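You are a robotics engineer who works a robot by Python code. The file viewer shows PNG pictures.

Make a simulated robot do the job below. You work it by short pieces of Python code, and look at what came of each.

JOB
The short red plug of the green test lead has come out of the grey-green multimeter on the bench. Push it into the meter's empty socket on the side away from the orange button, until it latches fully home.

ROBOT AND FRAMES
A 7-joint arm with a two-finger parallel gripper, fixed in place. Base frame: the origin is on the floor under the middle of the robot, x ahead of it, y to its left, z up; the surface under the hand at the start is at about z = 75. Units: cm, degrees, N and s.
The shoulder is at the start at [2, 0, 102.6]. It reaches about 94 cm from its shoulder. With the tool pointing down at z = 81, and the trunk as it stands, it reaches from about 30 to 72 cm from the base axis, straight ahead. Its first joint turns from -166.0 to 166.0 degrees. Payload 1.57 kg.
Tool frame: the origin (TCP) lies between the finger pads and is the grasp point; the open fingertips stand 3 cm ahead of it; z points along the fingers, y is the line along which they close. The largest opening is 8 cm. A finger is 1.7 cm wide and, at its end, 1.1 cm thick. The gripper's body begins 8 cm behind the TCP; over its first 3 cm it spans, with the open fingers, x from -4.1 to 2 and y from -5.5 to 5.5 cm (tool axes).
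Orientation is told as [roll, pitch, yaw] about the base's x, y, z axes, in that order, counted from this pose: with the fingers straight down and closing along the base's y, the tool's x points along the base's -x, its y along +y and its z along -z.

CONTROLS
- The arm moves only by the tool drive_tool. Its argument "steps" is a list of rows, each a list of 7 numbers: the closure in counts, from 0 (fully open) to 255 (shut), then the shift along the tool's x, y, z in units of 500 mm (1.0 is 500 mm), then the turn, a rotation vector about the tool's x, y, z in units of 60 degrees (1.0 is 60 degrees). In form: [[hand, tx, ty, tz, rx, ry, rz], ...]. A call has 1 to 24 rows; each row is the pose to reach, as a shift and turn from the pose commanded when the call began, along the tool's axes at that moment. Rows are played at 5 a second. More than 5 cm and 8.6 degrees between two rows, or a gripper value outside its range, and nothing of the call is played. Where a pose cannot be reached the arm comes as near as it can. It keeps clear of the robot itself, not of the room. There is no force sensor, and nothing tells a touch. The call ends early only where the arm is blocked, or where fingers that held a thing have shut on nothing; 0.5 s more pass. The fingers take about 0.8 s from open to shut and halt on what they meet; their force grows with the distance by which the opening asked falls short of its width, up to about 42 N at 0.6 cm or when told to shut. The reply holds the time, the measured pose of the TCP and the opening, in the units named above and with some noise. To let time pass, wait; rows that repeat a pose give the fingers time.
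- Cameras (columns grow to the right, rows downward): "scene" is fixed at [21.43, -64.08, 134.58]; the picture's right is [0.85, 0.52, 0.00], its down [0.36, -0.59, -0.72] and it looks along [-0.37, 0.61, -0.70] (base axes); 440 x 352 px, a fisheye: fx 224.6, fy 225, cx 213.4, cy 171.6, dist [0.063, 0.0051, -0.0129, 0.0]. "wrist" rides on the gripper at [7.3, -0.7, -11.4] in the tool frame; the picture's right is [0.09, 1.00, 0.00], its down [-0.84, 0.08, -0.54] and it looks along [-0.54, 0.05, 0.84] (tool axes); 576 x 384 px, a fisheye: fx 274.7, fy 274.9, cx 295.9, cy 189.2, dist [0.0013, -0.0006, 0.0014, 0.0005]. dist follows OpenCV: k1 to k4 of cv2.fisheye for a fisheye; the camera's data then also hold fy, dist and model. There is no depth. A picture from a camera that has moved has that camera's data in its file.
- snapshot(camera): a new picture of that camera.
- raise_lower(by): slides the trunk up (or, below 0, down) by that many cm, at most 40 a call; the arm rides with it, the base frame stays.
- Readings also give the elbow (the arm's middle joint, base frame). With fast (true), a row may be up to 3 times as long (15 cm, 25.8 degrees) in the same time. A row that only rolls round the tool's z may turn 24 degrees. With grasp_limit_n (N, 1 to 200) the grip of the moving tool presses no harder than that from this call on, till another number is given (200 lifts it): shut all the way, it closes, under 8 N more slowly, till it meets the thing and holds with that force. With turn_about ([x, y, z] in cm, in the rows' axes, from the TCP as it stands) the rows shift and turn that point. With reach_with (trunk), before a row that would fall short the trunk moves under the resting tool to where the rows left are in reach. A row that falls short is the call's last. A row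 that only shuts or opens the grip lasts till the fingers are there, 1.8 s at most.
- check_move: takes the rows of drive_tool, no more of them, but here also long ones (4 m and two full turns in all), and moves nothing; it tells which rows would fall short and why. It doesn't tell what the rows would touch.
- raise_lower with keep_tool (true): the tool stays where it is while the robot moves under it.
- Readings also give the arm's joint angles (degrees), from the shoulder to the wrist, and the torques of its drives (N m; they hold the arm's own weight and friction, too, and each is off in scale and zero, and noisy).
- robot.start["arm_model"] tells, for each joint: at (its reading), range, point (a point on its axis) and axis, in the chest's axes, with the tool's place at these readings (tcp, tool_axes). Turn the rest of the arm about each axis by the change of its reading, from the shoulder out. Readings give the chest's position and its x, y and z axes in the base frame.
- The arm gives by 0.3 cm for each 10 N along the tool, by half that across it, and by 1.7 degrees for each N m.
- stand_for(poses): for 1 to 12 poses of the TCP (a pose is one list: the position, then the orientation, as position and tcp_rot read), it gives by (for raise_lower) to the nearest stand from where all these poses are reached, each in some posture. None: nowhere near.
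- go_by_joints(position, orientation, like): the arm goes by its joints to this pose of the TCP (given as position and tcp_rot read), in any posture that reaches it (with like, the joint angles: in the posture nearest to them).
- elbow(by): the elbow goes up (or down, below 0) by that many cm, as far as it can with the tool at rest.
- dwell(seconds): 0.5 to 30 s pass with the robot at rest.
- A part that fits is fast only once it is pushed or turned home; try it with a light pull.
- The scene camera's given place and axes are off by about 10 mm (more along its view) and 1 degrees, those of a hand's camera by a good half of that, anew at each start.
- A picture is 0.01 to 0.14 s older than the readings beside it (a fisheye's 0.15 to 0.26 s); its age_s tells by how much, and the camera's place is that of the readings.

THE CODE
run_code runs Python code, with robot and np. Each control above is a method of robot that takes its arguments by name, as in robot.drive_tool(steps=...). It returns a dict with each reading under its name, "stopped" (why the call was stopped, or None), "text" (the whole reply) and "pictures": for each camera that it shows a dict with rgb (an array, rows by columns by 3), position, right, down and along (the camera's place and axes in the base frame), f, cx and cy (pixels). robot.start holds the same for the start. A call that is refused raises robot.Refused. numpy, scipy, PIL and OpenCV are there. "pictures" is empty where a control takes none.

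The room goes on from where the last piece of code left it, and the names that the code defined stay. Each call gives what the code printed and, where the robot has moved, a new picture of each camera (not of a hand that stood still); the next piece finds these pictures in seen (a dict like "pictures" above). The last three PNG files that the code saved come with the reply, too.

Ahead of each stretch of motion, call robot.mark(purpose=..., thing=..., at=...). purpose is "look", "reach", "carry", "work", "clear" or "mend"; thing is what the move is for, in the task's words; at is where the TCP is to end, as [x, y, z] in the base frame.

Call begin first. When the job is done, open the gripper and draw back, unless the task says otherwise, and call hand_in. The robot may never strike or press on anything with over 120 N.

Request:
begin()

```text
The code runs in /workdir/runs/start0.
time_s: 0.0
position: [40.8, 6.77, 111.7]
tcp_rot: [-0.1, 0.0, 0.0]
gripper_width: 8.0
joint angles: [-10.6, 1.4, -0.6, 101.6, 0.0, 77.0, 9.9]
joint torques: [0.05, -9.81, 0.13, -6.73, 0.05, 0.01, 0.07]
elbow: [6.32, 0.92, 138.47]
trunk travel left (down, up): [-4.1, 7.4]
chest position: [-0.02, 0.0, 102.6]
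chest axes: [[1.0, 0.0, 0.0], [0.0, 1.0, 0.0], [0.0, 0.0, 1.0]]
at 0 s; pictures: scene, wrist
```

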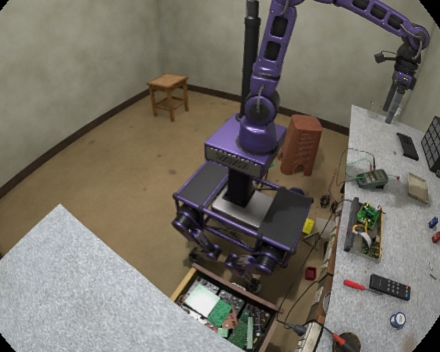

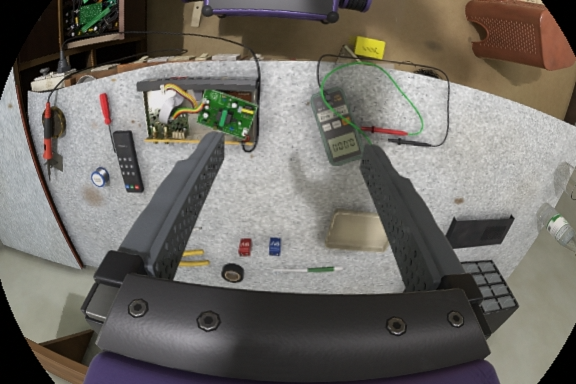

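```python
from PIL import Image
import cv2
print(robot.start.keys())
P=robot.start['pictures']
for k,v in P.items():
    print(k,{a:b for a,b in v.items() if a!='rgb'})
def crop(p,box,s,name):
    im=Image.fromarray(p['rgb'] if isinstance(p,dict) else p).crop(box)
    im=im.resize((im.width*s,im.height*s),Image.BICUBIC); im.save(name)
crop(P['wrist'],(290,40,470,180),6,'a.png')
crop(P['scene'],(335,135,435,215),10,'b.png')
print(robot.start['arm_model'])
```

```text
dict_keys(['stopped', 'text', 'time_s', 'position', 'tcp_rot', 'gripper_width', 'joint angles', 'joint torques', 'elbow', 'trunk travel left (down, up)', 'chest position', 'chest axes', 'pictures', 'arm_model'])
scene {'position': array([ 21.43, -64.08, 134.58]), 'right': array([0.8534, 0.5213, 0.    ]), 'down': array([ 0.3626, -0.5936, -0.7184]), 'along': array([-0.3745,  0.6131, -0.6956]), 'f': 224.6, 'cx': 213.4, 'cy': 171.6, 'fy': 225.0, 'dist': array([ 0.063 ,  0.0051, -0.0129,  0.    ]), 'model': 'fisheye', 'age_s': 0.194}
wrist {'position': array([ 33.49,   6.1 , 123.17]), 'right': array([-9.190e-02,  9.957e-01,  1.000e-04]), 'down': array([0.8364, 0.0772, 0.5426]), 'along': array([ 0.5403,  0.0501, -0.8399]), 'f': 274.7, 'cx': 295.9, 'cy': 189.2, 'fy': 274.9, 'dist': array([ 0.0013, -0.0006,  0.0014,  0.0005]), 'model': 'fisheye', 'age_s': 0.222}
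{'at': [-10.56, 1.36, -0.63, 101.64, 0.01, 77.0, 9.92], 'range': [[-164.0, 164.0], [-84.0, 118.0], [-147.0, 147.0], [2.0, 147.0], [-164.0, 164.0], [-115.0, 115.0], [-172.0, 172.0]], 'point': [[2.0, 0.0, -15.0], [2.0, 0.0, 0.0], [2.25, 0.05, 10.8], [6.38, 0.78, 35.9], [17.93, 2.8, 36.89], [40.77, 6.8, 31.54], [40.77, 6.79, 24.54]], 'axis': [[0.0, 0.0, -1.0], [-0.1833, 0.9831, 0.0], [0.0233, 0.0043, 0.9997], [-0.1724, 0.985, -0.0003], [0.9598, 0.1679, -0.2249], [-0.1724, 0.985, -0.0001], [0.0001, -0.0001, -1.0]], 'slides': [False, False, False, False, False, False, False], 'tcp': [40.78, 6.79, 9.04], 'tool_axes': [[-1.0, 0.0, -0.0001], [0.0, 1.0, -0.0001], [0.0001, -0.0001, -1.0]]}
at 0 s; pictures: a.png, b.png
```

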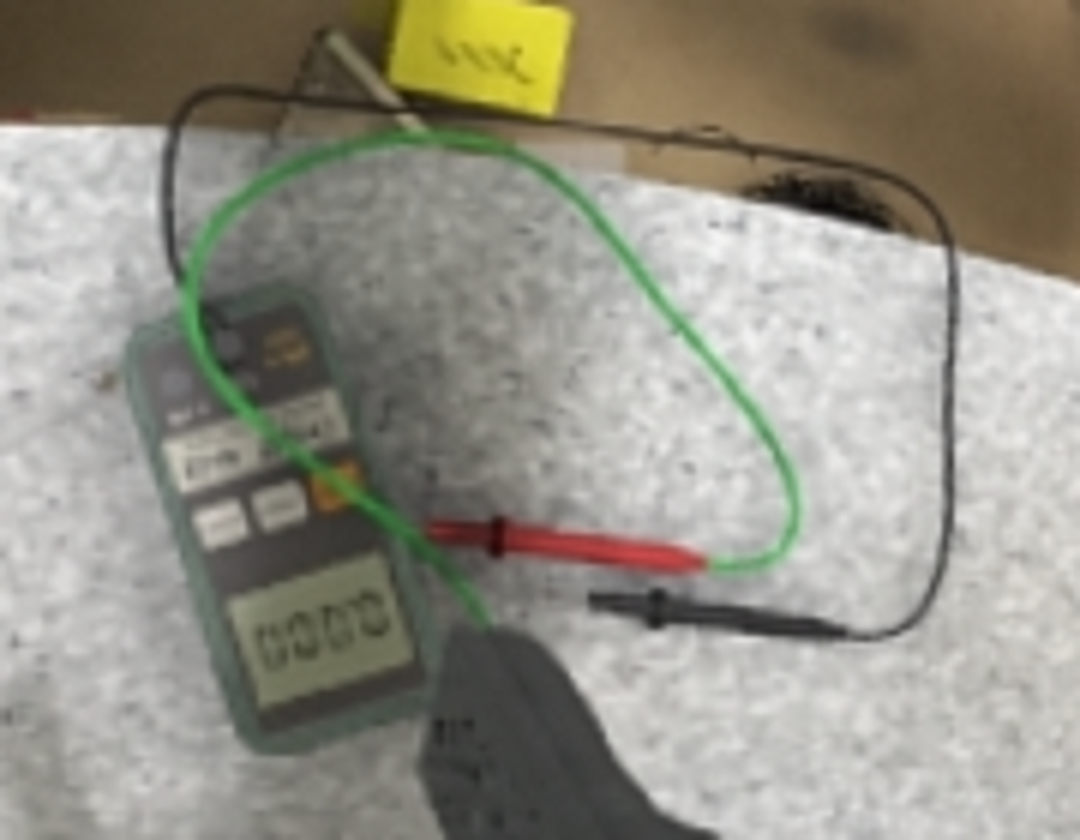

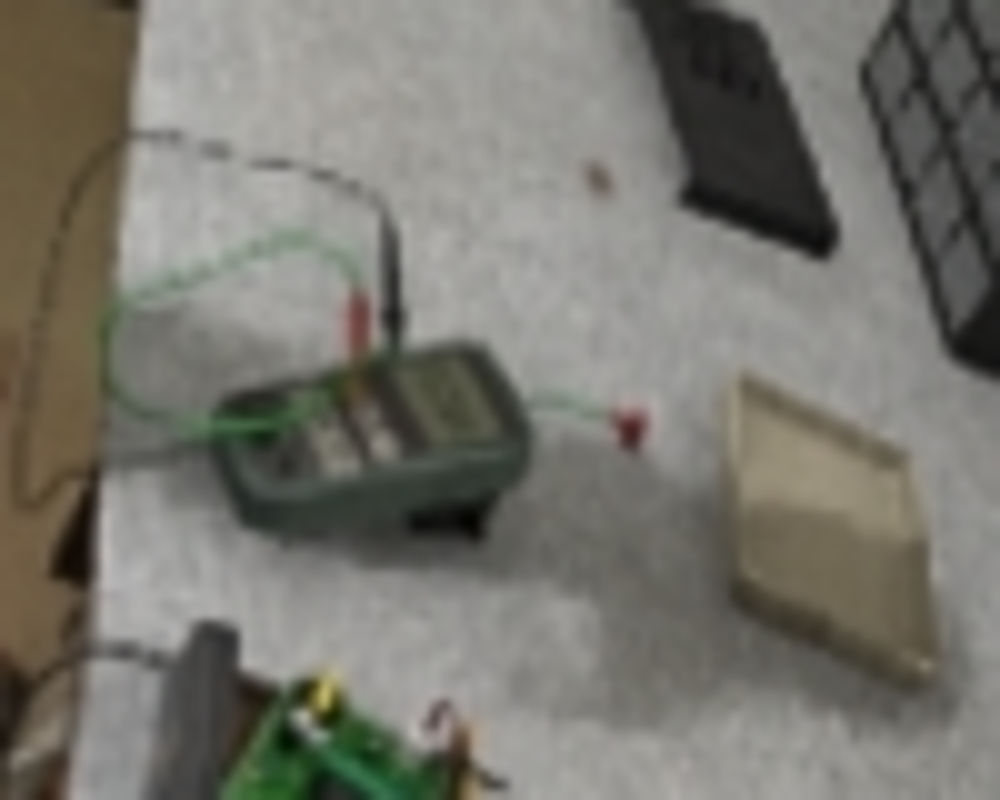

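```python
from scipy.spatial.transform import Rotation as Rot
np.set_printoptions(precision=3,suppress=True)
def ray(p,u,v):
    x=(u-p['cx'])/p['f']; y=(v-p['cy'])/p['fy']
    rd=np.hypot(x,y); th=rd; k=p['dist']
    for i in range(20):
        th=rd/(1+k[0]*th**2+k[1]*th**4+k[2]*th**6+k[3]*th**8)
    s=np.sin(th)/max(rd,1e-9)
    d=x*s*p['right']+y*s*p['down']+np.cos(th)*p['along']
    return d/np.linalg.norm(d)
def proj(p,X):
    d=np.asarray(X,float)-p['position']
    x,y,z=d@p['right'],d@p['down'],d@p['along']
    r=np.hypot(x,y); th=np.arctan2(r,z); k=p['dist']
    rd=th*(1+k[0]*th**2+k[1]*th**4+k[2]*th**6+k[3]*th**8)
    return np.stack([p['cx']+p['f']*rd*x/r,p['cy']+p['fy']*rd*y/r],-1)
def onz(p,u,v,z):
    d=ray(p,u,v); return p['position']+d*(z-p['position'][2])/d[2]
def tri(obs):
    A=np.zeros((3,3));b=np.zeros(3)
    for p,u,v in obs:
        d=ray(p,u,v);M=np.eye(3)-np.outer(d,d);A+=M;b+=M@p['position']
    X=np.linalg.solve(A,b)
    return X,[np.round(proj(p,X)-[u,v],1) for p,u,v in obs]
def avg(cam,n=8):
    L=[robot.snapshot(camera=cam)['pictures'][cam] for i in range(n)]
    p=dict(L[-1]); p['rgb']=np.mean([l['rgb'] for l in L],0).round().astype(np.uint8)
    for k in ['position','right','down','along']: p[k]=np.mean([l[k] for l in L],0)
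    return p
def crop(p,box,s,name,grid=10,gam=1.0,pts=None):
    from PIL import ImageDraw
    a=p['rgb'] if isinstance(p,dict) else p
    a=(255*(a/255.)**gam).astype(np.uint8)
    im=Image.fromarray(a).crop(box)
    im=im.resize((im.width*s,im.height*s),Image.LANCZOS); d=ImageDraw.Draw(im)
    for u in range(-(-box[0]//grid)*grid,box[2],grid):
        x=(u-box[0]+.5)*s; d.line([x,0,x,8],fill='cyan'); d.text((x+2,8),str(u),fill='blue')
    for v in range(-(-box[1]//grid)*grid,box[3],grid):
        y=(v-box[1]+.5)*s; d.line([0,y,8,y],fill='cyan'); d.text((10,y-4),str(v),fill='blue')
    if pts is not None:
        for u,v in np.array(pts).reshape(-1,2):
            x=(u-box[0]+.5)*s;y=(v-box[1]+.5)*s; d.ellipse([x-1.5,y-1.5,x+1.5,y+1.5],fill='cyan')
    im.save(name)
S0=avg('scene',12);W0=avg('wrist',8)
crop(S0,(345,150,415,200),14,'a.png')
crop(W0,(300,70,400,175),10,'b.png')
print('orange',tri([(S0,370.3,172.7),(W0,345.3,120.3)]))
print('disp',tri([(S0,379.5,174.3),(W0,343.2,144.5)]))
print('spot',tri([(S0,394.3,152.3),(W0,459,200.5)]))
print('sock',tri([(S0,363,180.5),(W0,318.7,103.2)]))
print('plug',onz(S0,397.7,177.5,75.5),proj(W0,onz(S0,397.7,177.5,75.5)))
```

```text
orange (array([46.296, 15.442, 80.68 ]), [array([1.1, 0.2]), array([ 0.6, -2.8])])
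disp (array([50.101, 15.564, 81.667]), [array([1.4, 0.2]), array([ 0.6, -3.3])])
spot (array([62.039, 47.007, 76.961]), [array([ 1.3, -0.1]), array([ 0.4, -2.9])])
sock (array([44.185, 10.963, 79.045]), [array([1.6, 0.4]), array([ 0.8, -3.7])])
plug [62.474 28.024 75.5  ] [385.295 189.522]
at 0 s; pictures: a.png, b.png
```

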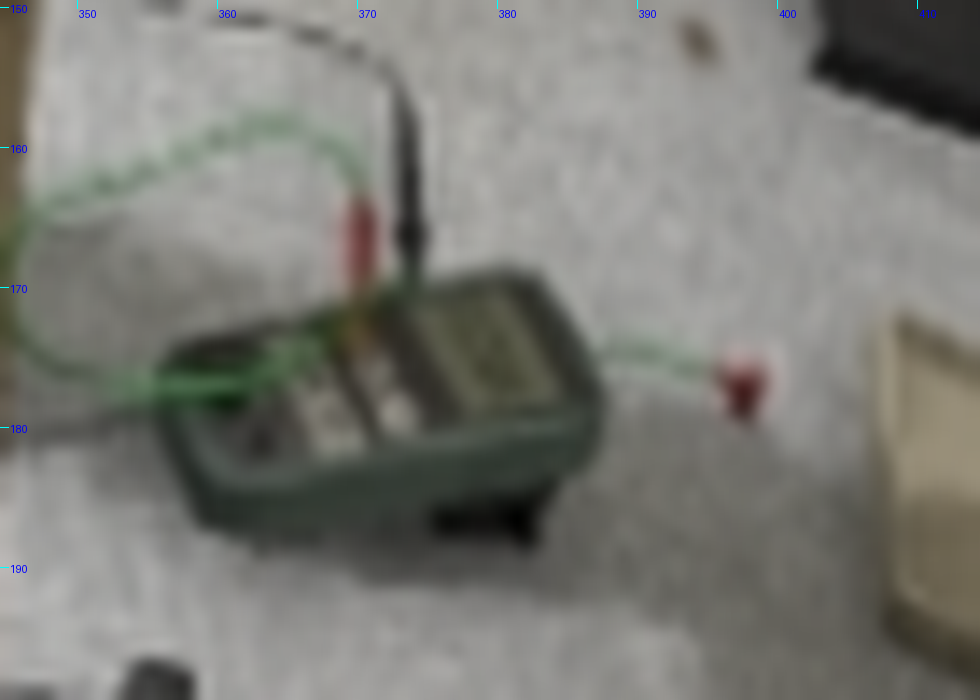

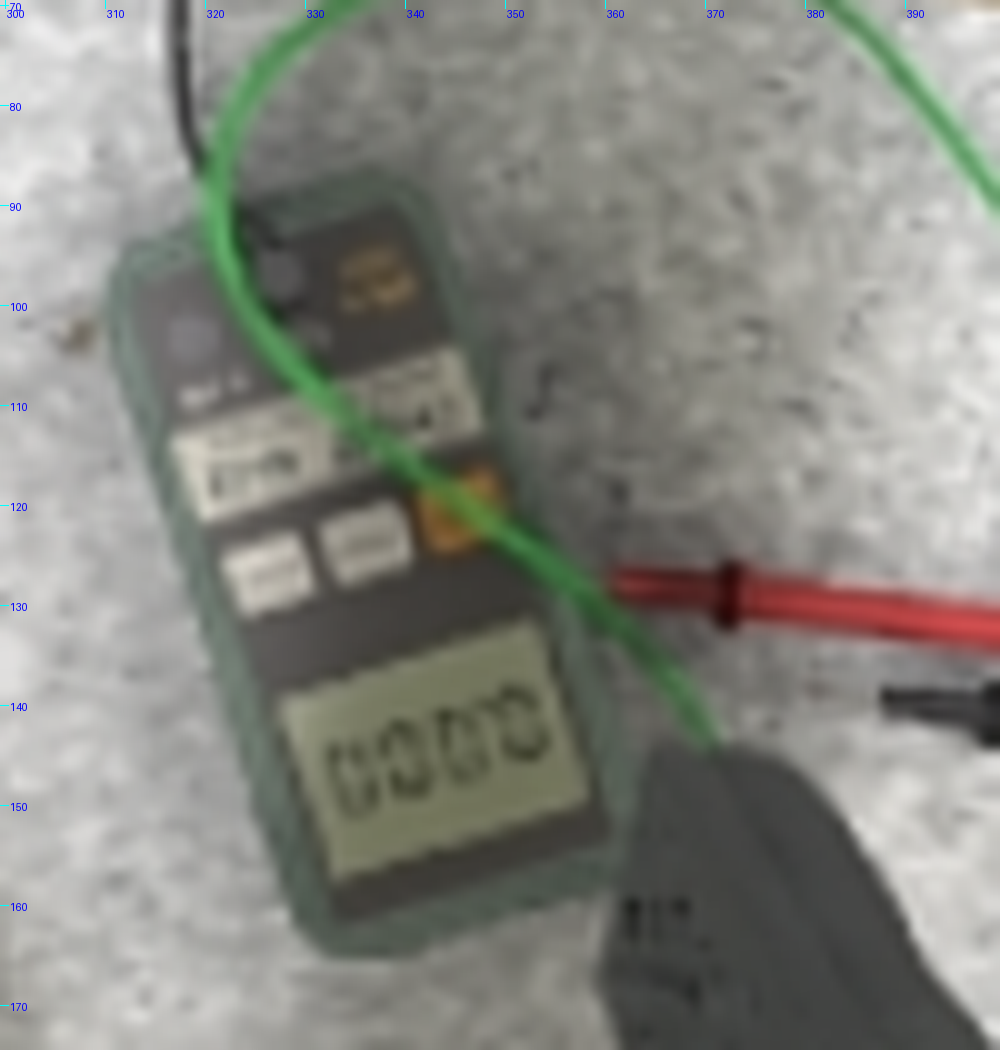

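```python
R0=np.diag([-1.,1,-1])
def Rof(rpy): return Rot.from_euler('xyz',rpy,degrees=True).as_matrix()@R0
def rpyof(R): return Rot.from_matrix(R@R0.T).as_euler('xyz',degrees=True)
cmd={'p':np.array([40.79,6.78,111.67]),'R':Rof([0,0,0]),'g':0}
def rows_to(way,step=2.5,astep=6.,ease=True,nmin=1):
    # way: list of (p,R,g)
    ps=[cmd['p']]+[np.array(w[0],float) for w in way];Rs=[cmd['R']]+[w[1] for w in way];gs=[cmd['g']]+[w[2] for w in way]
    L=[max(np.linalg.norm(ps[i+1]-ps[i])/step,np.degrees(Rot.from_matrix(Rs[i].T@Rs[i+1]).magnitude())/astep,1e-3) for i in range(len(way))]
    cum=np.r_[0,np.cumsum(L)]; n=max(nmin,int(np.ceil(cum[-1]*(1.25 if ease else 1))))
    rows=[]
    for j in range(1,n+1):
        t=j/n
        if ease: t=0.5*t+0.5*(3*t*t-2*t**3)
        s=t*cum[-1]; i=min(np.searchsorted(cum,s-1e-9)-1,len(way)-1); i=max(i,0); f=(s-cum[i])/L[i]
        p=ps[i]+f*(ps[i+1]-ps[i]); R=Rs[i]@Rot.from_rotvec(f*Rot.from_matrix(Rs[i].T@Rs[i+1]).as_rotvec()).as_matrix(); g=gs[i]+f*(gs[i+1]-gs[i])
        rows.append([float(np.clip(round(g),0,255))]+list(map(float,cmd['R'].T@(p-cmd['p'])/50))+list(map(float,np.degrees(Rot.from_matrix(cmd['R'].T@R).as_rotvec())/60)))
    return rows
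LOG=[]
def move(way,step=2.5,astep=6.,ease=True,nmin=1,**kw):
    rows=rows_to(way,step,astep,ease,nmin)
    r=robot.drive_tool(steps=rows,**kw)
    cmd['p']=np.array(way[-1][0],float);cmd['R']=way[-1][1];cmd['g']=way[-1][2]
    print(len(rows),'rows; stopped',r['stopped'],'pos',r['position'],'rot',r['tcp_rot'],'w',r['gripper_width'],'| cmd',cmd['p'],rpyof(cmd['R']))
    print('   q',r['joint angles'],'tau',r['joint torques'])
    LOG.append((dict(cmd),r)); return r
def avg(cam,n=8):
    RR=[robot.snapshot(camera=cam) for i in range(n)]
    L=[r['pictures'][cam] for r in RR]
    p=dict(L[-1]); p['rgbf']=np.mean([l['rgb'] for l in L],0); p['rgb']=p['rgbf'].round().astype(np.uint8)
    for k in ['position','right','down','along']: p[k]=np.mean([l[k] for l in L],0)
    if 'position' in RR[0]:
        p['tcp']=np.mean([r['position'] for r in RR],0);p['rot']=np.mean([r['tcp_rot'] for r in RR],0)
    p['cmd']=dict(cmd)
    return p
print(robot.snapshot(camera='wrist')['text'])
robot.mark(purpose='reach',thing='short red plug of the green test lead',at=[49,15,99])
r=move([([49,15,99],Rof([0,0,0]),0)])
W1=avg('wrist',8)
crop(W1,(230,20,450,220),5,'a.png')
```

```text
taken
9 rows; stopped None pos [49.07, 15.04, 98.95] rot [-0.1, 0.0, 0.0] w 8.0 | cmd [49. 15. 99.] [0. 0. 0.]
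   q [-15.8, 21.9, 2.5, 96.1, -1.1, 62.1, 18.6] tau [-0.09, -15.71, 0.53, -5.93, -0.01, -0.12, 0.0]
at 2 s; pictures: scene, wrist, a.png
```

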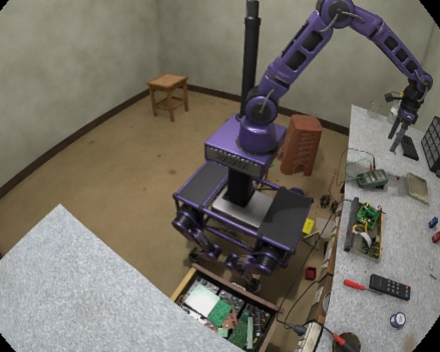

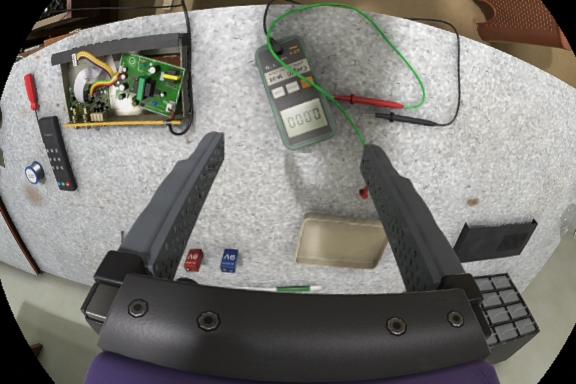

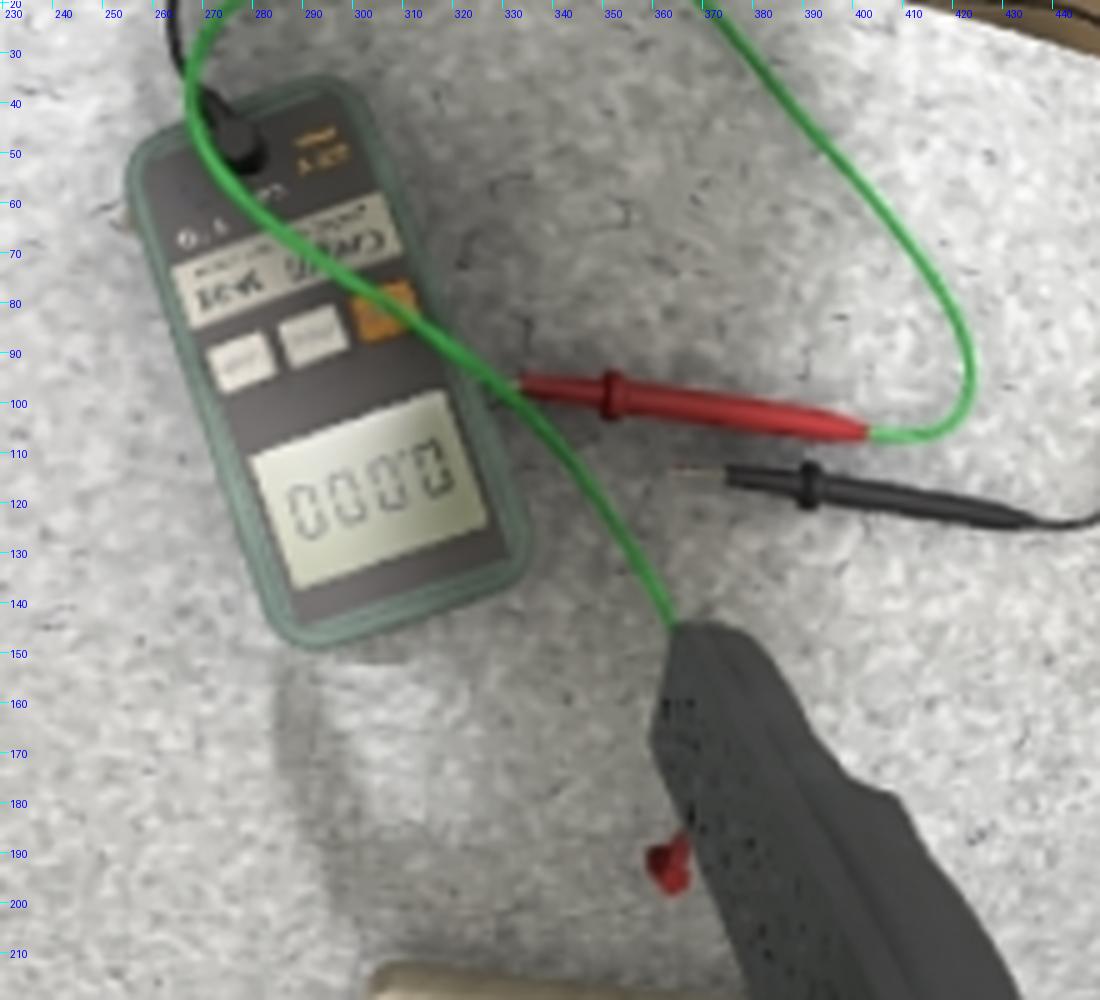

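```python
def enh(p,box,s,name,lo=None,hi=None,grid=5,pts=None,gam=1.0):
    a=p['rgbf'] if 'rgbf' in p else p['rgb'].astype(float)
    c=a[box[1]:box[3],box[0]:box[2]]
    lo=np.percentile(c,0.5) if lo is None else lo; hi=np.percentile(c,99) if hi is None else hi
    crop(np.clip((a-lo)/(hi-lo)*255,0,255),box,s,name,grid=grid,pts=pts,gam=gam)
W1=avg('wrist',16)
enh(W1,(250,28,315,92),16,'a.png',20,130)
enh(W1,(345,175,385,210),24,'b.png',0,220)
crop(W1,(250,50,340,155),10,'c.png',grid=5)
print('plug',tri([(S0,397.7,177.5),(W1,363,192.5)]))
for a,b in [((326.5,139.3),(279.5,110.8)),((352.6,131.3),(317.8,97.5)),((358.3,149.5),(327.3,124.3)),((332,157.5),(288.3,137.5)),((315.3,113),(263.7,72.7)),((344.3,104),(305,58))]:
    print(tri([(W0,*a),(W1,*b)]))
print('spot',tri([(W1,473,202),(W0,459,200.5)]))
print('probe',tri([(W1,351.8,98.5),(W0,372.3,129)]))
```

```text
plug (array([62.117, 25.985, 77.123]), [array([ 1.4, -0.1]), array([ 0.5, -4.3])])
(array([51.165, 13.067, 79.014]), [array([-0. ,  0.1]), array([ 0.1, -0.2])])
(array([49.104, 17.362, 79.133]), [array([-0. ,  0.1]), array([ 0.1, -0.1])])
(array([51.958, 18.742, 80.16 ]), [array([0., 0.]), array([-0., -0.])])
(array([54.079, 14.368, 80.05 ]), [array([-0. ,  0.1]), array([ 0.1, -0.2])])
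(array([47.024, 10.749, 77.416]), [array([ 0.2, -0.2]), array([-0.3,  0.3])])
(array([44.804, 15.461, 77.621]), [array([ 0.1, -0.1]), array([-0.2,  0.1])])
spot (array([63.71 , 48.348, 75.823]), [array([ 0.1, -0.7]), array([-0. ,  0.5])])
probe (array([49.872, 22.462, 74.158]), [array([-0.1,  0.1]), array([ 0.1, -0. ])])
at 2 s; pictures: a.png, b.png, c.png
```

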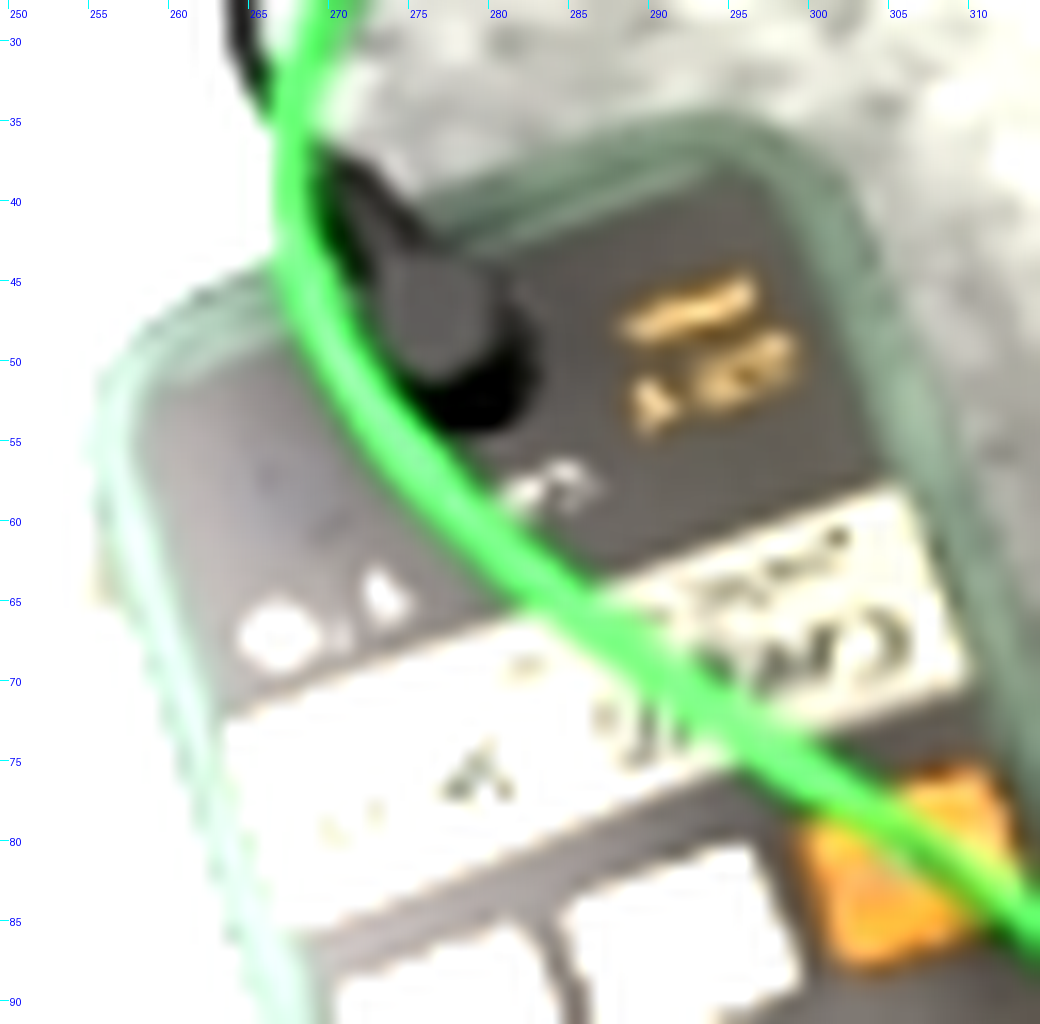

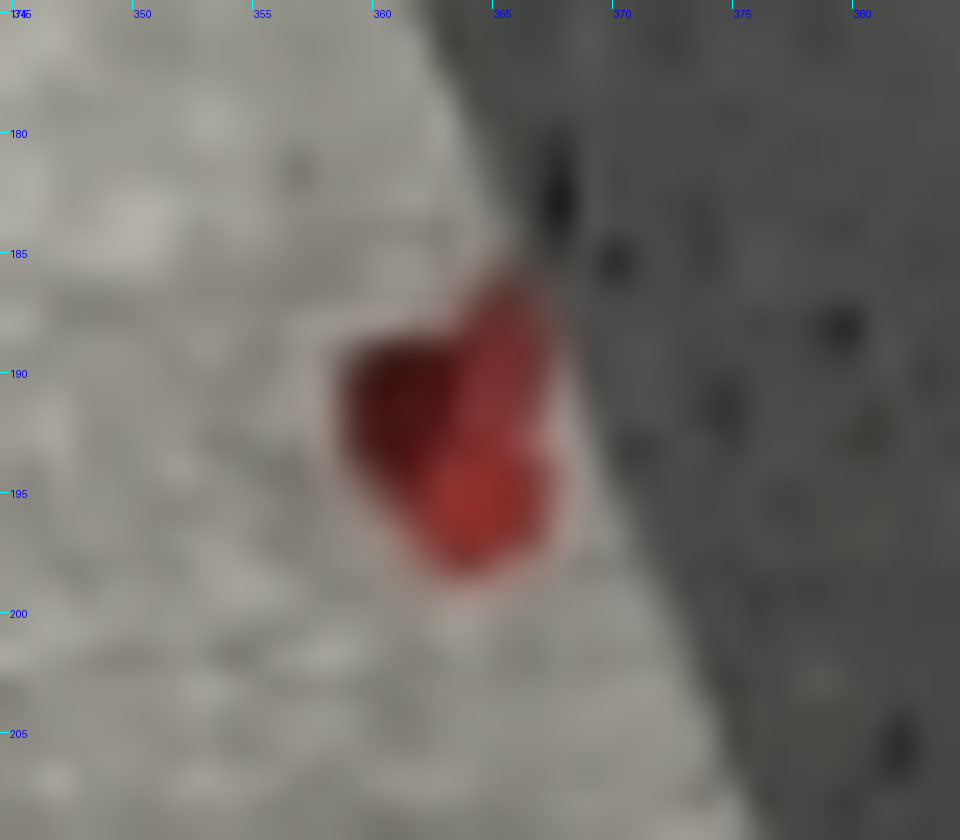

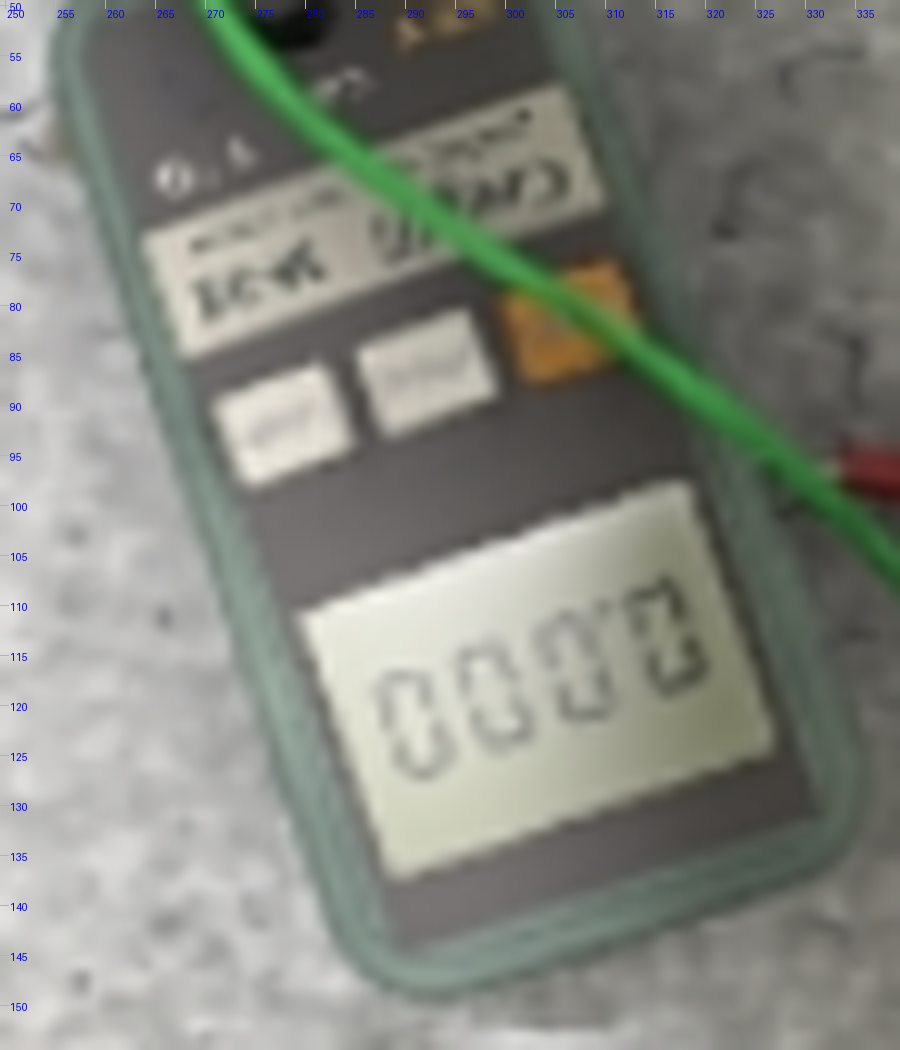

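```python
print(onz(W1,364.5,195.5,77),onz(W1,361.5,191,75))
robot.mark(purpose='reach',thing='short red plug of the green test lead',at=[58,23.5,88.5])
r=move([([58,23.5,88.5],Rof([0,0,0]),80)])
W2=avg('wrist',12)
u,v=proj(W2,[63.3,26.5,76]).astype(int);print(u,v)
enh(W2,(u-25,v-35,u+25,v+20),18,'a.png',0,230)
crop(W2,(140,0,440,250),4,'b.png',grid=20)
```

```text
[63.456 26.476 77.   ] [63.954 26.523 75.   ]
9 rows; stopped None pos [57.98, 23.58, 88.6] rot [-0.1, 0.1, 0.0] w 5.45 | cmd [58.  23.5 88.5] [0. 0. 0.]
   q [-21.2, 46.3, 2.7, 73.0, -2.2, 60.8, 24.1] tau [-0.02, -22.19, 0.7, -6.34, -0.01, -0.09, 0.03]
321 166
at 4 s; pictures: scene, wrist, a.png, b.png
```

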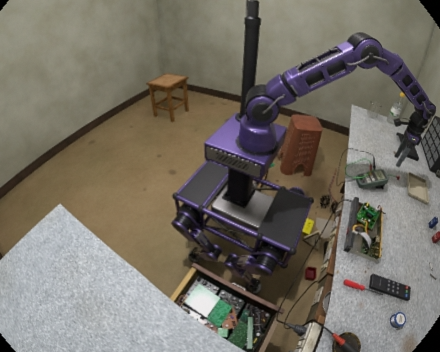

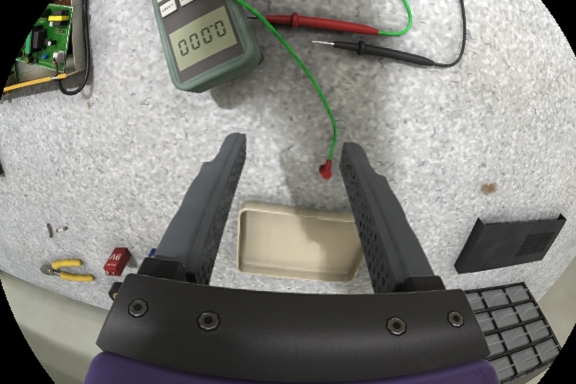

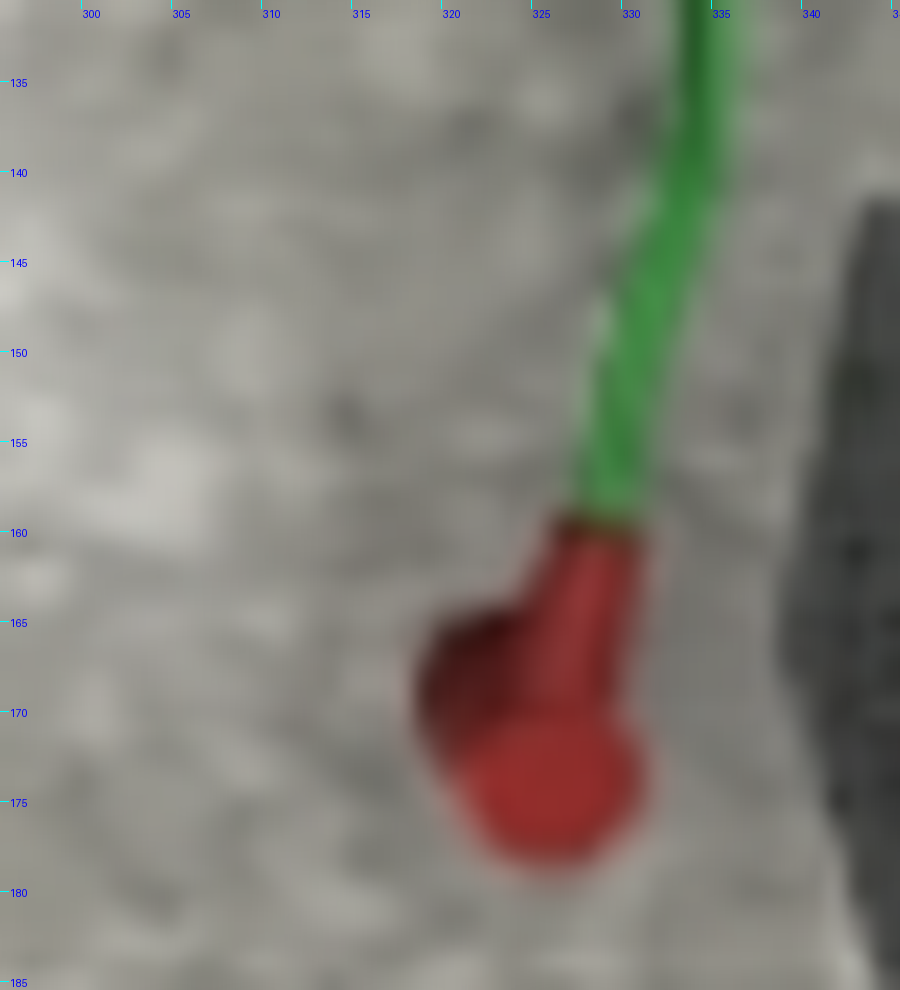

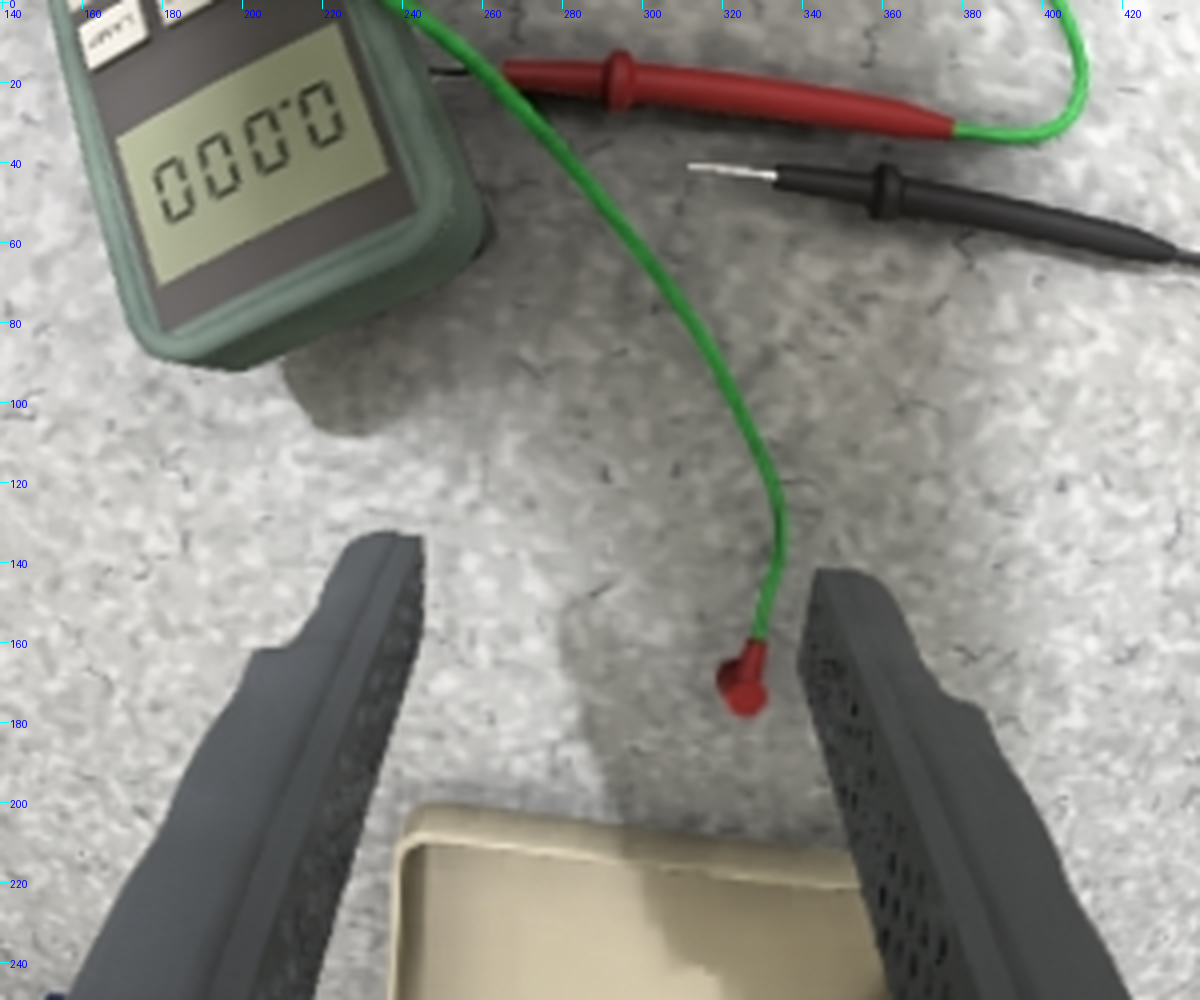

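```python
L=[robot.snapshot(camera='wrist')['pictures']['wrist'] for i in range(6)]
for l in L: print(l['position'],l['along'],l['right'])
print(robot.start['pictures']['wrist']['position'],W0['position'],W1['position'],W2['position'])
def Rc(p):
    M=np.stack([p['right'],p['down'],p['along']],1);U,_,Vt=np.linalg.svd(M);return U@Vt
def ortho(p,x0,x1,y0,y1,z,res):
    xs=np.arange(x0,x1,res);ys=np.arange(y0,y1,res)
    X=np.stack(list(np.meshgrid(xs,ys,indexing='ij'))+[np.full((len(xs),len(ys)),z)],-1)
    uv=proj(p,X).astype(np.float32)
    a=p['rgbf'] if 'rgbf' in p else p['rgb']
    return cv2.remap(a.astype(np.float32),uv[...,0],uv[...,1],cv2.INTER_CUBIC),X,uv
def matches(pa,pb,z=75,res=0.1,box=(40,80,-15,55),half=16,sr=14,thr=0.8,stp=16):
    A,X,uvA=ortho(pa,*box,z,res);B,_,uvB=ortho(pb,*box,z,res)
    def hp(a):
        g=a.mean(2);return cv2.GaussianBlur(g,(0,0),1.2)-cv2.GaussianBlur(g,(0,0),5)
    def ok(a,uv):
        g=cv2.GaussianBlur(a,(0,0),1.5)
        m=(g.mean(2)>100)&(g.max(2)-g.min(2)<22)&(uv[...,0]>4)&(uv[...,0]<571)&(uv[...,1]>4)&(uv[...,1]<280)
        return cv2.erode(m.astype(np.uint8),np.ones((2*half+13,)*2))>0
    m=ok(A,uvA)&ok(B,uvB);A=hp(A);B=hp(B);out=[]
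    for i in range(half+sr,A.shape[0]-half-sr-1,stp):
        for j in range(half+sr,A.shape[1]-half-sr-1,stp):
            if not m[i,j]:continue
            c=cv2.matchTemplate(B[i-half-sr:i+half+sr+1,j-half-sr:j+half+sr+1],A[i-half:i+half+1,j-half:j+half+1],cv2.TM_CCOEFF_NORMED)
            a,b=np.unravel_index(c.argmax(),c.shape)
            if c[a,b]<thr or min(a,b)==0 or max(a,b)==2*sr:continue
            da=.5*(c[a-1,b]-c[a+1,b])/(c[a-1,b]-2*c[a,b]+c[a+1,b]);db=.5*(c[a,b-1]-c[a,b+1])/(c[a,b-1]-2*c[a,b]+c[a,b+1])
            out.append(np.r_[uvA[i,j],proj(pb,X[i,j]+[(a+da-sr)*res,(b+db-sr)*res,0])])
    return np.array(out).reshape(-1,4)
M01=matches(W0,W1,thr=.7);M12=matches(W1,W2,thr=.7);M02=matches(W0,W2,thr=.7)
print(len(M01),len(M12),len(M02))
for pa,pb,M in [(W0,W1,M01),(W1,W2,M12)]:
    XX=np.array([tri([(pa,*m[:2]),(pb,*m[2:])])[0] for m in M])
    print(np.linalg.lstsq(np.c_[XX[:,:2]-[55,20],np.ones(len(XX))],XX[:,2],rcond=None)[0],XX[:,2].std())
enh(W2,(215,120,265,180),16,'a.png',20,220)
enh(W2,(325,130,375,190),16,'b.png',20,220)
```

```text
[50.76 22.84 99.96] [ 0.54   0.049 -0.84 ] [-0.092  0.996 -0.001]
[50.76 22.84 99.96] [ 0.54   0.049 -0.84 ] [-0.092  0.996 -0.001]
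[50.76 22.84 99.96] [ 0.54   0.049 -0.84 ] [-0.092  0.996 -0.001]
[50.76 22.84 99.96] [ 0.54   0.049 -0.84 ] [-0.092  0.996 -0.001]
[50.76 22.84 99.96] [ 0.54   0.049 -0.84 ] [-0.092  0.996 -0.001]
[50.76 22.84 99.96] [ 0.54   0.049 -0.84 ] [-0.092  0.996 -0.001]
[ 33.49   6.1  123.17] [ 33.49   6.1  123.17] [ 41.72  14.19 110.5 ] [50.76 22.84 99.96]
214 154 224
[ 0.025 -0.014 74.154] 0.7944934501837083
[ 0.024  0.013 73.981] 0.4330456034672746
at 4 s; pictures: a.png, b.png
```

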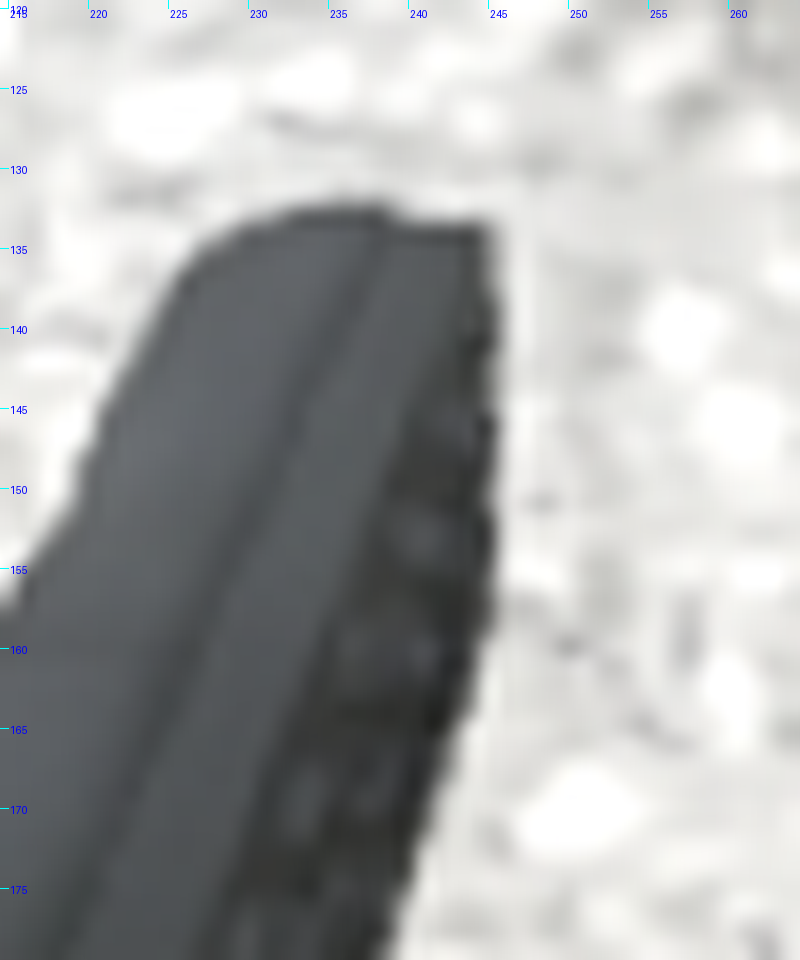

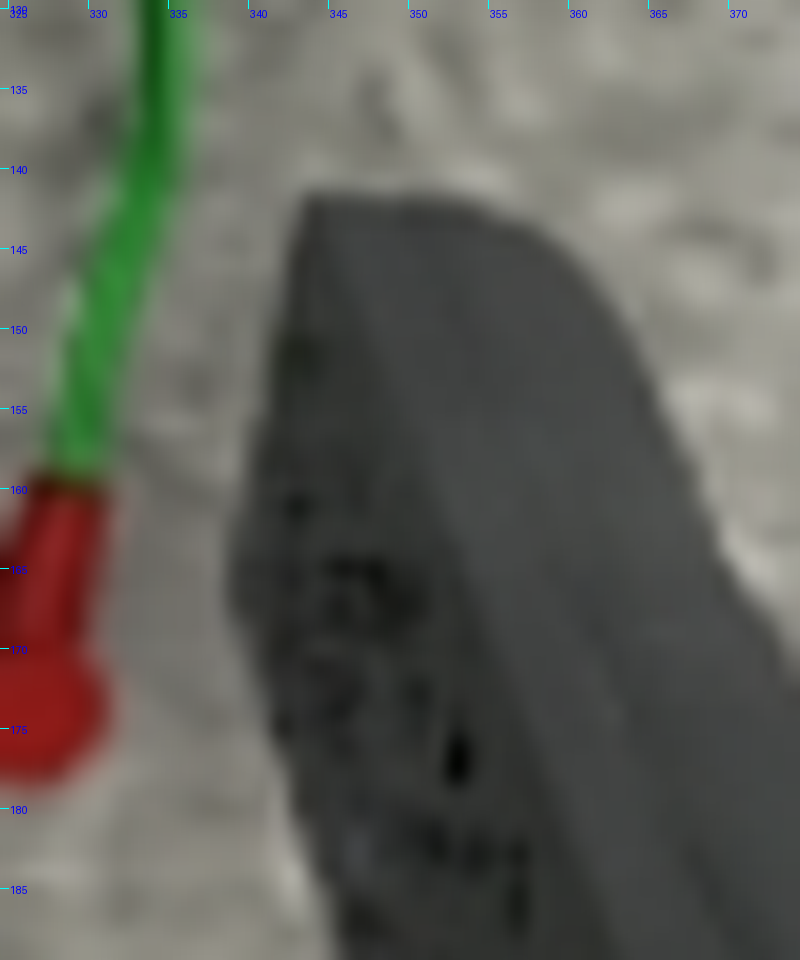

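```python
from scipy.optimize import least_squares
def rays_cam(p,uv):
    uv=np.asarray(uv,float);x=(uv[...,0]-p['cx'])/p['f'];y=(uv[...,1]-p['cy'])/p['fy'];rd=np.hypot(x,y);th=rd;k=p['dist']
    for i in range(8): th=rd/(1+k[0]*th**2+k[1]*th**4+k[2]*th**6+k[3]*th**8)
    s=np.sin(th)/np.maximum(rd,1e-9);return np.stack([x*s,y*s,np.cos(th)],-1)
def corr(p,c):
    q=dict(p);R=Rc(p);q['position']=p['position']+R@c[3:6];R=R@Rot.from_rotvec(np.radians(c[:3])).as_matrix()
    q['right'],q['down'],q['along']=R.T;return q
def onzv(p,uv,z):
    d=rays_cam(p,uv)@Rc(p).T;return p['position']+d*((z-p['position'][2])/d[...,2])[...,None]
pairs=[(W0,W1,M01),(W1,W2,M12),(W0,W2,M02)]
def res(x):
    c=np.r_[x[:3],0,0,0];o=[]
    for pa,pb,M in pairs:
        o.append((proj(corr(pa,c),onzv(corr(pb,c),M[:,2:],x[3]))-M[:,:2]).ravel())
    return np.concatenate(o)
s=least_squares(res,[0,0,0,75],loss='soft_l1',f_scale=.3);print(s.x,np.median(abs(s.fun)),s.fun.std())
C=np.r_[s.x[:3],0,0,0]
# camera in tool frame
for W,r in [(W0,robot.start),(W1,LOG[0][1]),(W2,LOG[1][1])]:
    R=Rof(r['tcp_rot']);print(R.T@(W['position']-r['position']),R.T@(W['position']-W.get('cmd',{'p':r['position']})['p']),(R.T@Rc(W)).T.ravel())
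Rt=Rof([-.07,0.02,0]).T@Rc(W2)
T=dict(W2);T['position']=np.array([7.28,-0.7,-11.45]);T['right'],T['down'],T['along']=Rt.T
for c in [np.zeros(6),C]:
    Tc=corr(T,c)
    for uv,y in [((245,133.3),-2.74),((245.3,158),-2.74),((343.3,141.5),2.74),((338.5,166),2.74)]:
        d=ray(Tc,*uv);print(Tc['position']+d*(y-Tc['position'][1])/d[1],Tc['position']+d*(3-Tc['position'][2])/d[2])
print('top',tri([(corr(W1,C),364.4,195.8),(corr(W2,C),326.2,174.2)]))
print('stub',tri([(corr(W1,C),366,185.8),(corr(W2,C),328.8,159.3)]))
```

```text
[-0.23   0.321  0.112 74.292] 0.19965810264254458 0.4246303579208345
[  7.31   -0.69  -11.469] [  7.31   -0.69  -11.469] [ 0.092  0.996 -0.002 -0.836  0.076 -0.543 -0.54   0.051  0.84 ]
[  7.35   -0.87  -11.548] [  7.28   -0.83  -11.499] [ 0.09   0.996 -0.    -0.837  0.076 -0.543 -0.54   0.049  0.84 ]
[  7.24   -0.76  -11.346] [  7.26   -0.68  -11.446] [ 0.092  0.996 -0.    -0.836  0.077 -0.544 -0.541  0.05   0.839]
[ 2.257 -2.74   1.039] [ 1.469 -3.06   3.   ]
[ 0.815 -2.74   1.204] [-0.103 -3.03   3.   ]
[1.16  2.74  3.785] [1.476 2.563 3.   ]
[-0.57   2.74   3.856] [-0.131  2.548  3.   ]
[ 1.995 -2.74   1.566] [ 1.413 -2.965  3.   ]
[ 0.48  -2.74   1.753] [-0.162 -2.933  3.   ]
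[1.289 2.74  3.307] [1.414 2.668 3.   ]
[-0.386  2.74   3.358] [-0.2    2.657  3.   ]
top (array([64.552, 27.331, 75.559]), [array([ 0.3, -0.5]), array([-0.5,  0.8])])
stub (array([63.251, 27.497, 74.659]), [array([ 0.3, -0.5]), array([-0.5,  0.7])])
at 4 s; pictures: none, as the robot has not moved
```

```python
Ws=[W0,W1,W2];PM=[(0,1,M01),(1,2,M12),(0,2,M02)]
def BA(Ws,PM,t0=np.zeros(3),st=.5,sp=.04,sa=.06):
    n=len(Ws)
    def cams(x): return [corr(corr(W,x[7+6*i:13+6*i]),x[:6]) for i,W in enumerate(Ws)]
    def res(x):
        cs=cams(x);o=[]
        for i,j,M in PM:
            e=(proj(cs[i],onzv(cs[j],M[:,2:],x[6]))-M[:,:2]).ravel()/.3
            o.append(np.sign(e)*np.sqrt(2*(np.sqrt(1+e*e)-1)))
        o.append(x[:3]/.6);o.append((x[3:6]-t0)/st);o.append((x[7:].reshape(-1,6)/np.r_[[sa]*3,[sp]*3]).ravel())
        return np.concatenate(o)
    x0=np.zeros(7+6*n);x0[6]=74.5
    s=least_squares(res,x0);sd=np.sqrt(np.diag(np.linalg.inv(s.jac.T@s.jac)))
    print('cal',s.x[:7],'sd',sd[:7],'med',np.median(abs(s.fun))*.3);print(s.x[7:].reshape(-1,6))
    return s.x,cams(s.x)
x,Cs=BA(Ws,PM)
print('top',tri([(Cs[1],364.4,195.8),(Cs[2],326.2,174.2)]))
print('stub',tri([(Cs[1],366,185.8),(Cs[2],328.8,159.3)]))
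S2=avg('scene',24)
enh(S2,(384,166,410,188),36,'a.png',0,200,grid=2)
enh(W1,(195,120,245,180),16,'b.png',20,220)
enh(W1,(345,130,395,190),16,'c.png',20,220)
```

```text
cal [ 0.034  0.519  0.293  0.017  0.021 -0.012 74.247] sd [0.067 0.09  0.166 0.5   0.5   0.5   0.504] med 0.02859302138574773
[[-0.067 -0.037  0.001 -0.039  0.004 -0.052]
 [ 0.062  0.027 -0.033  0.083 -0.003  0.107]
 [ 0.006  0.015  0.035 -0.043 -0.002 -0.055]]
top (array([64.138, 27.363, 75.927]), [array([ 0.1, -0.1]), array([-0.1,  0.2])])
stub (array([62.903, 27.558, 74.954]), [array([ 0. , -0.1]), array([-0.1,  0.1])])
at 4 s; pictures: a.png, b.png, c.png
```

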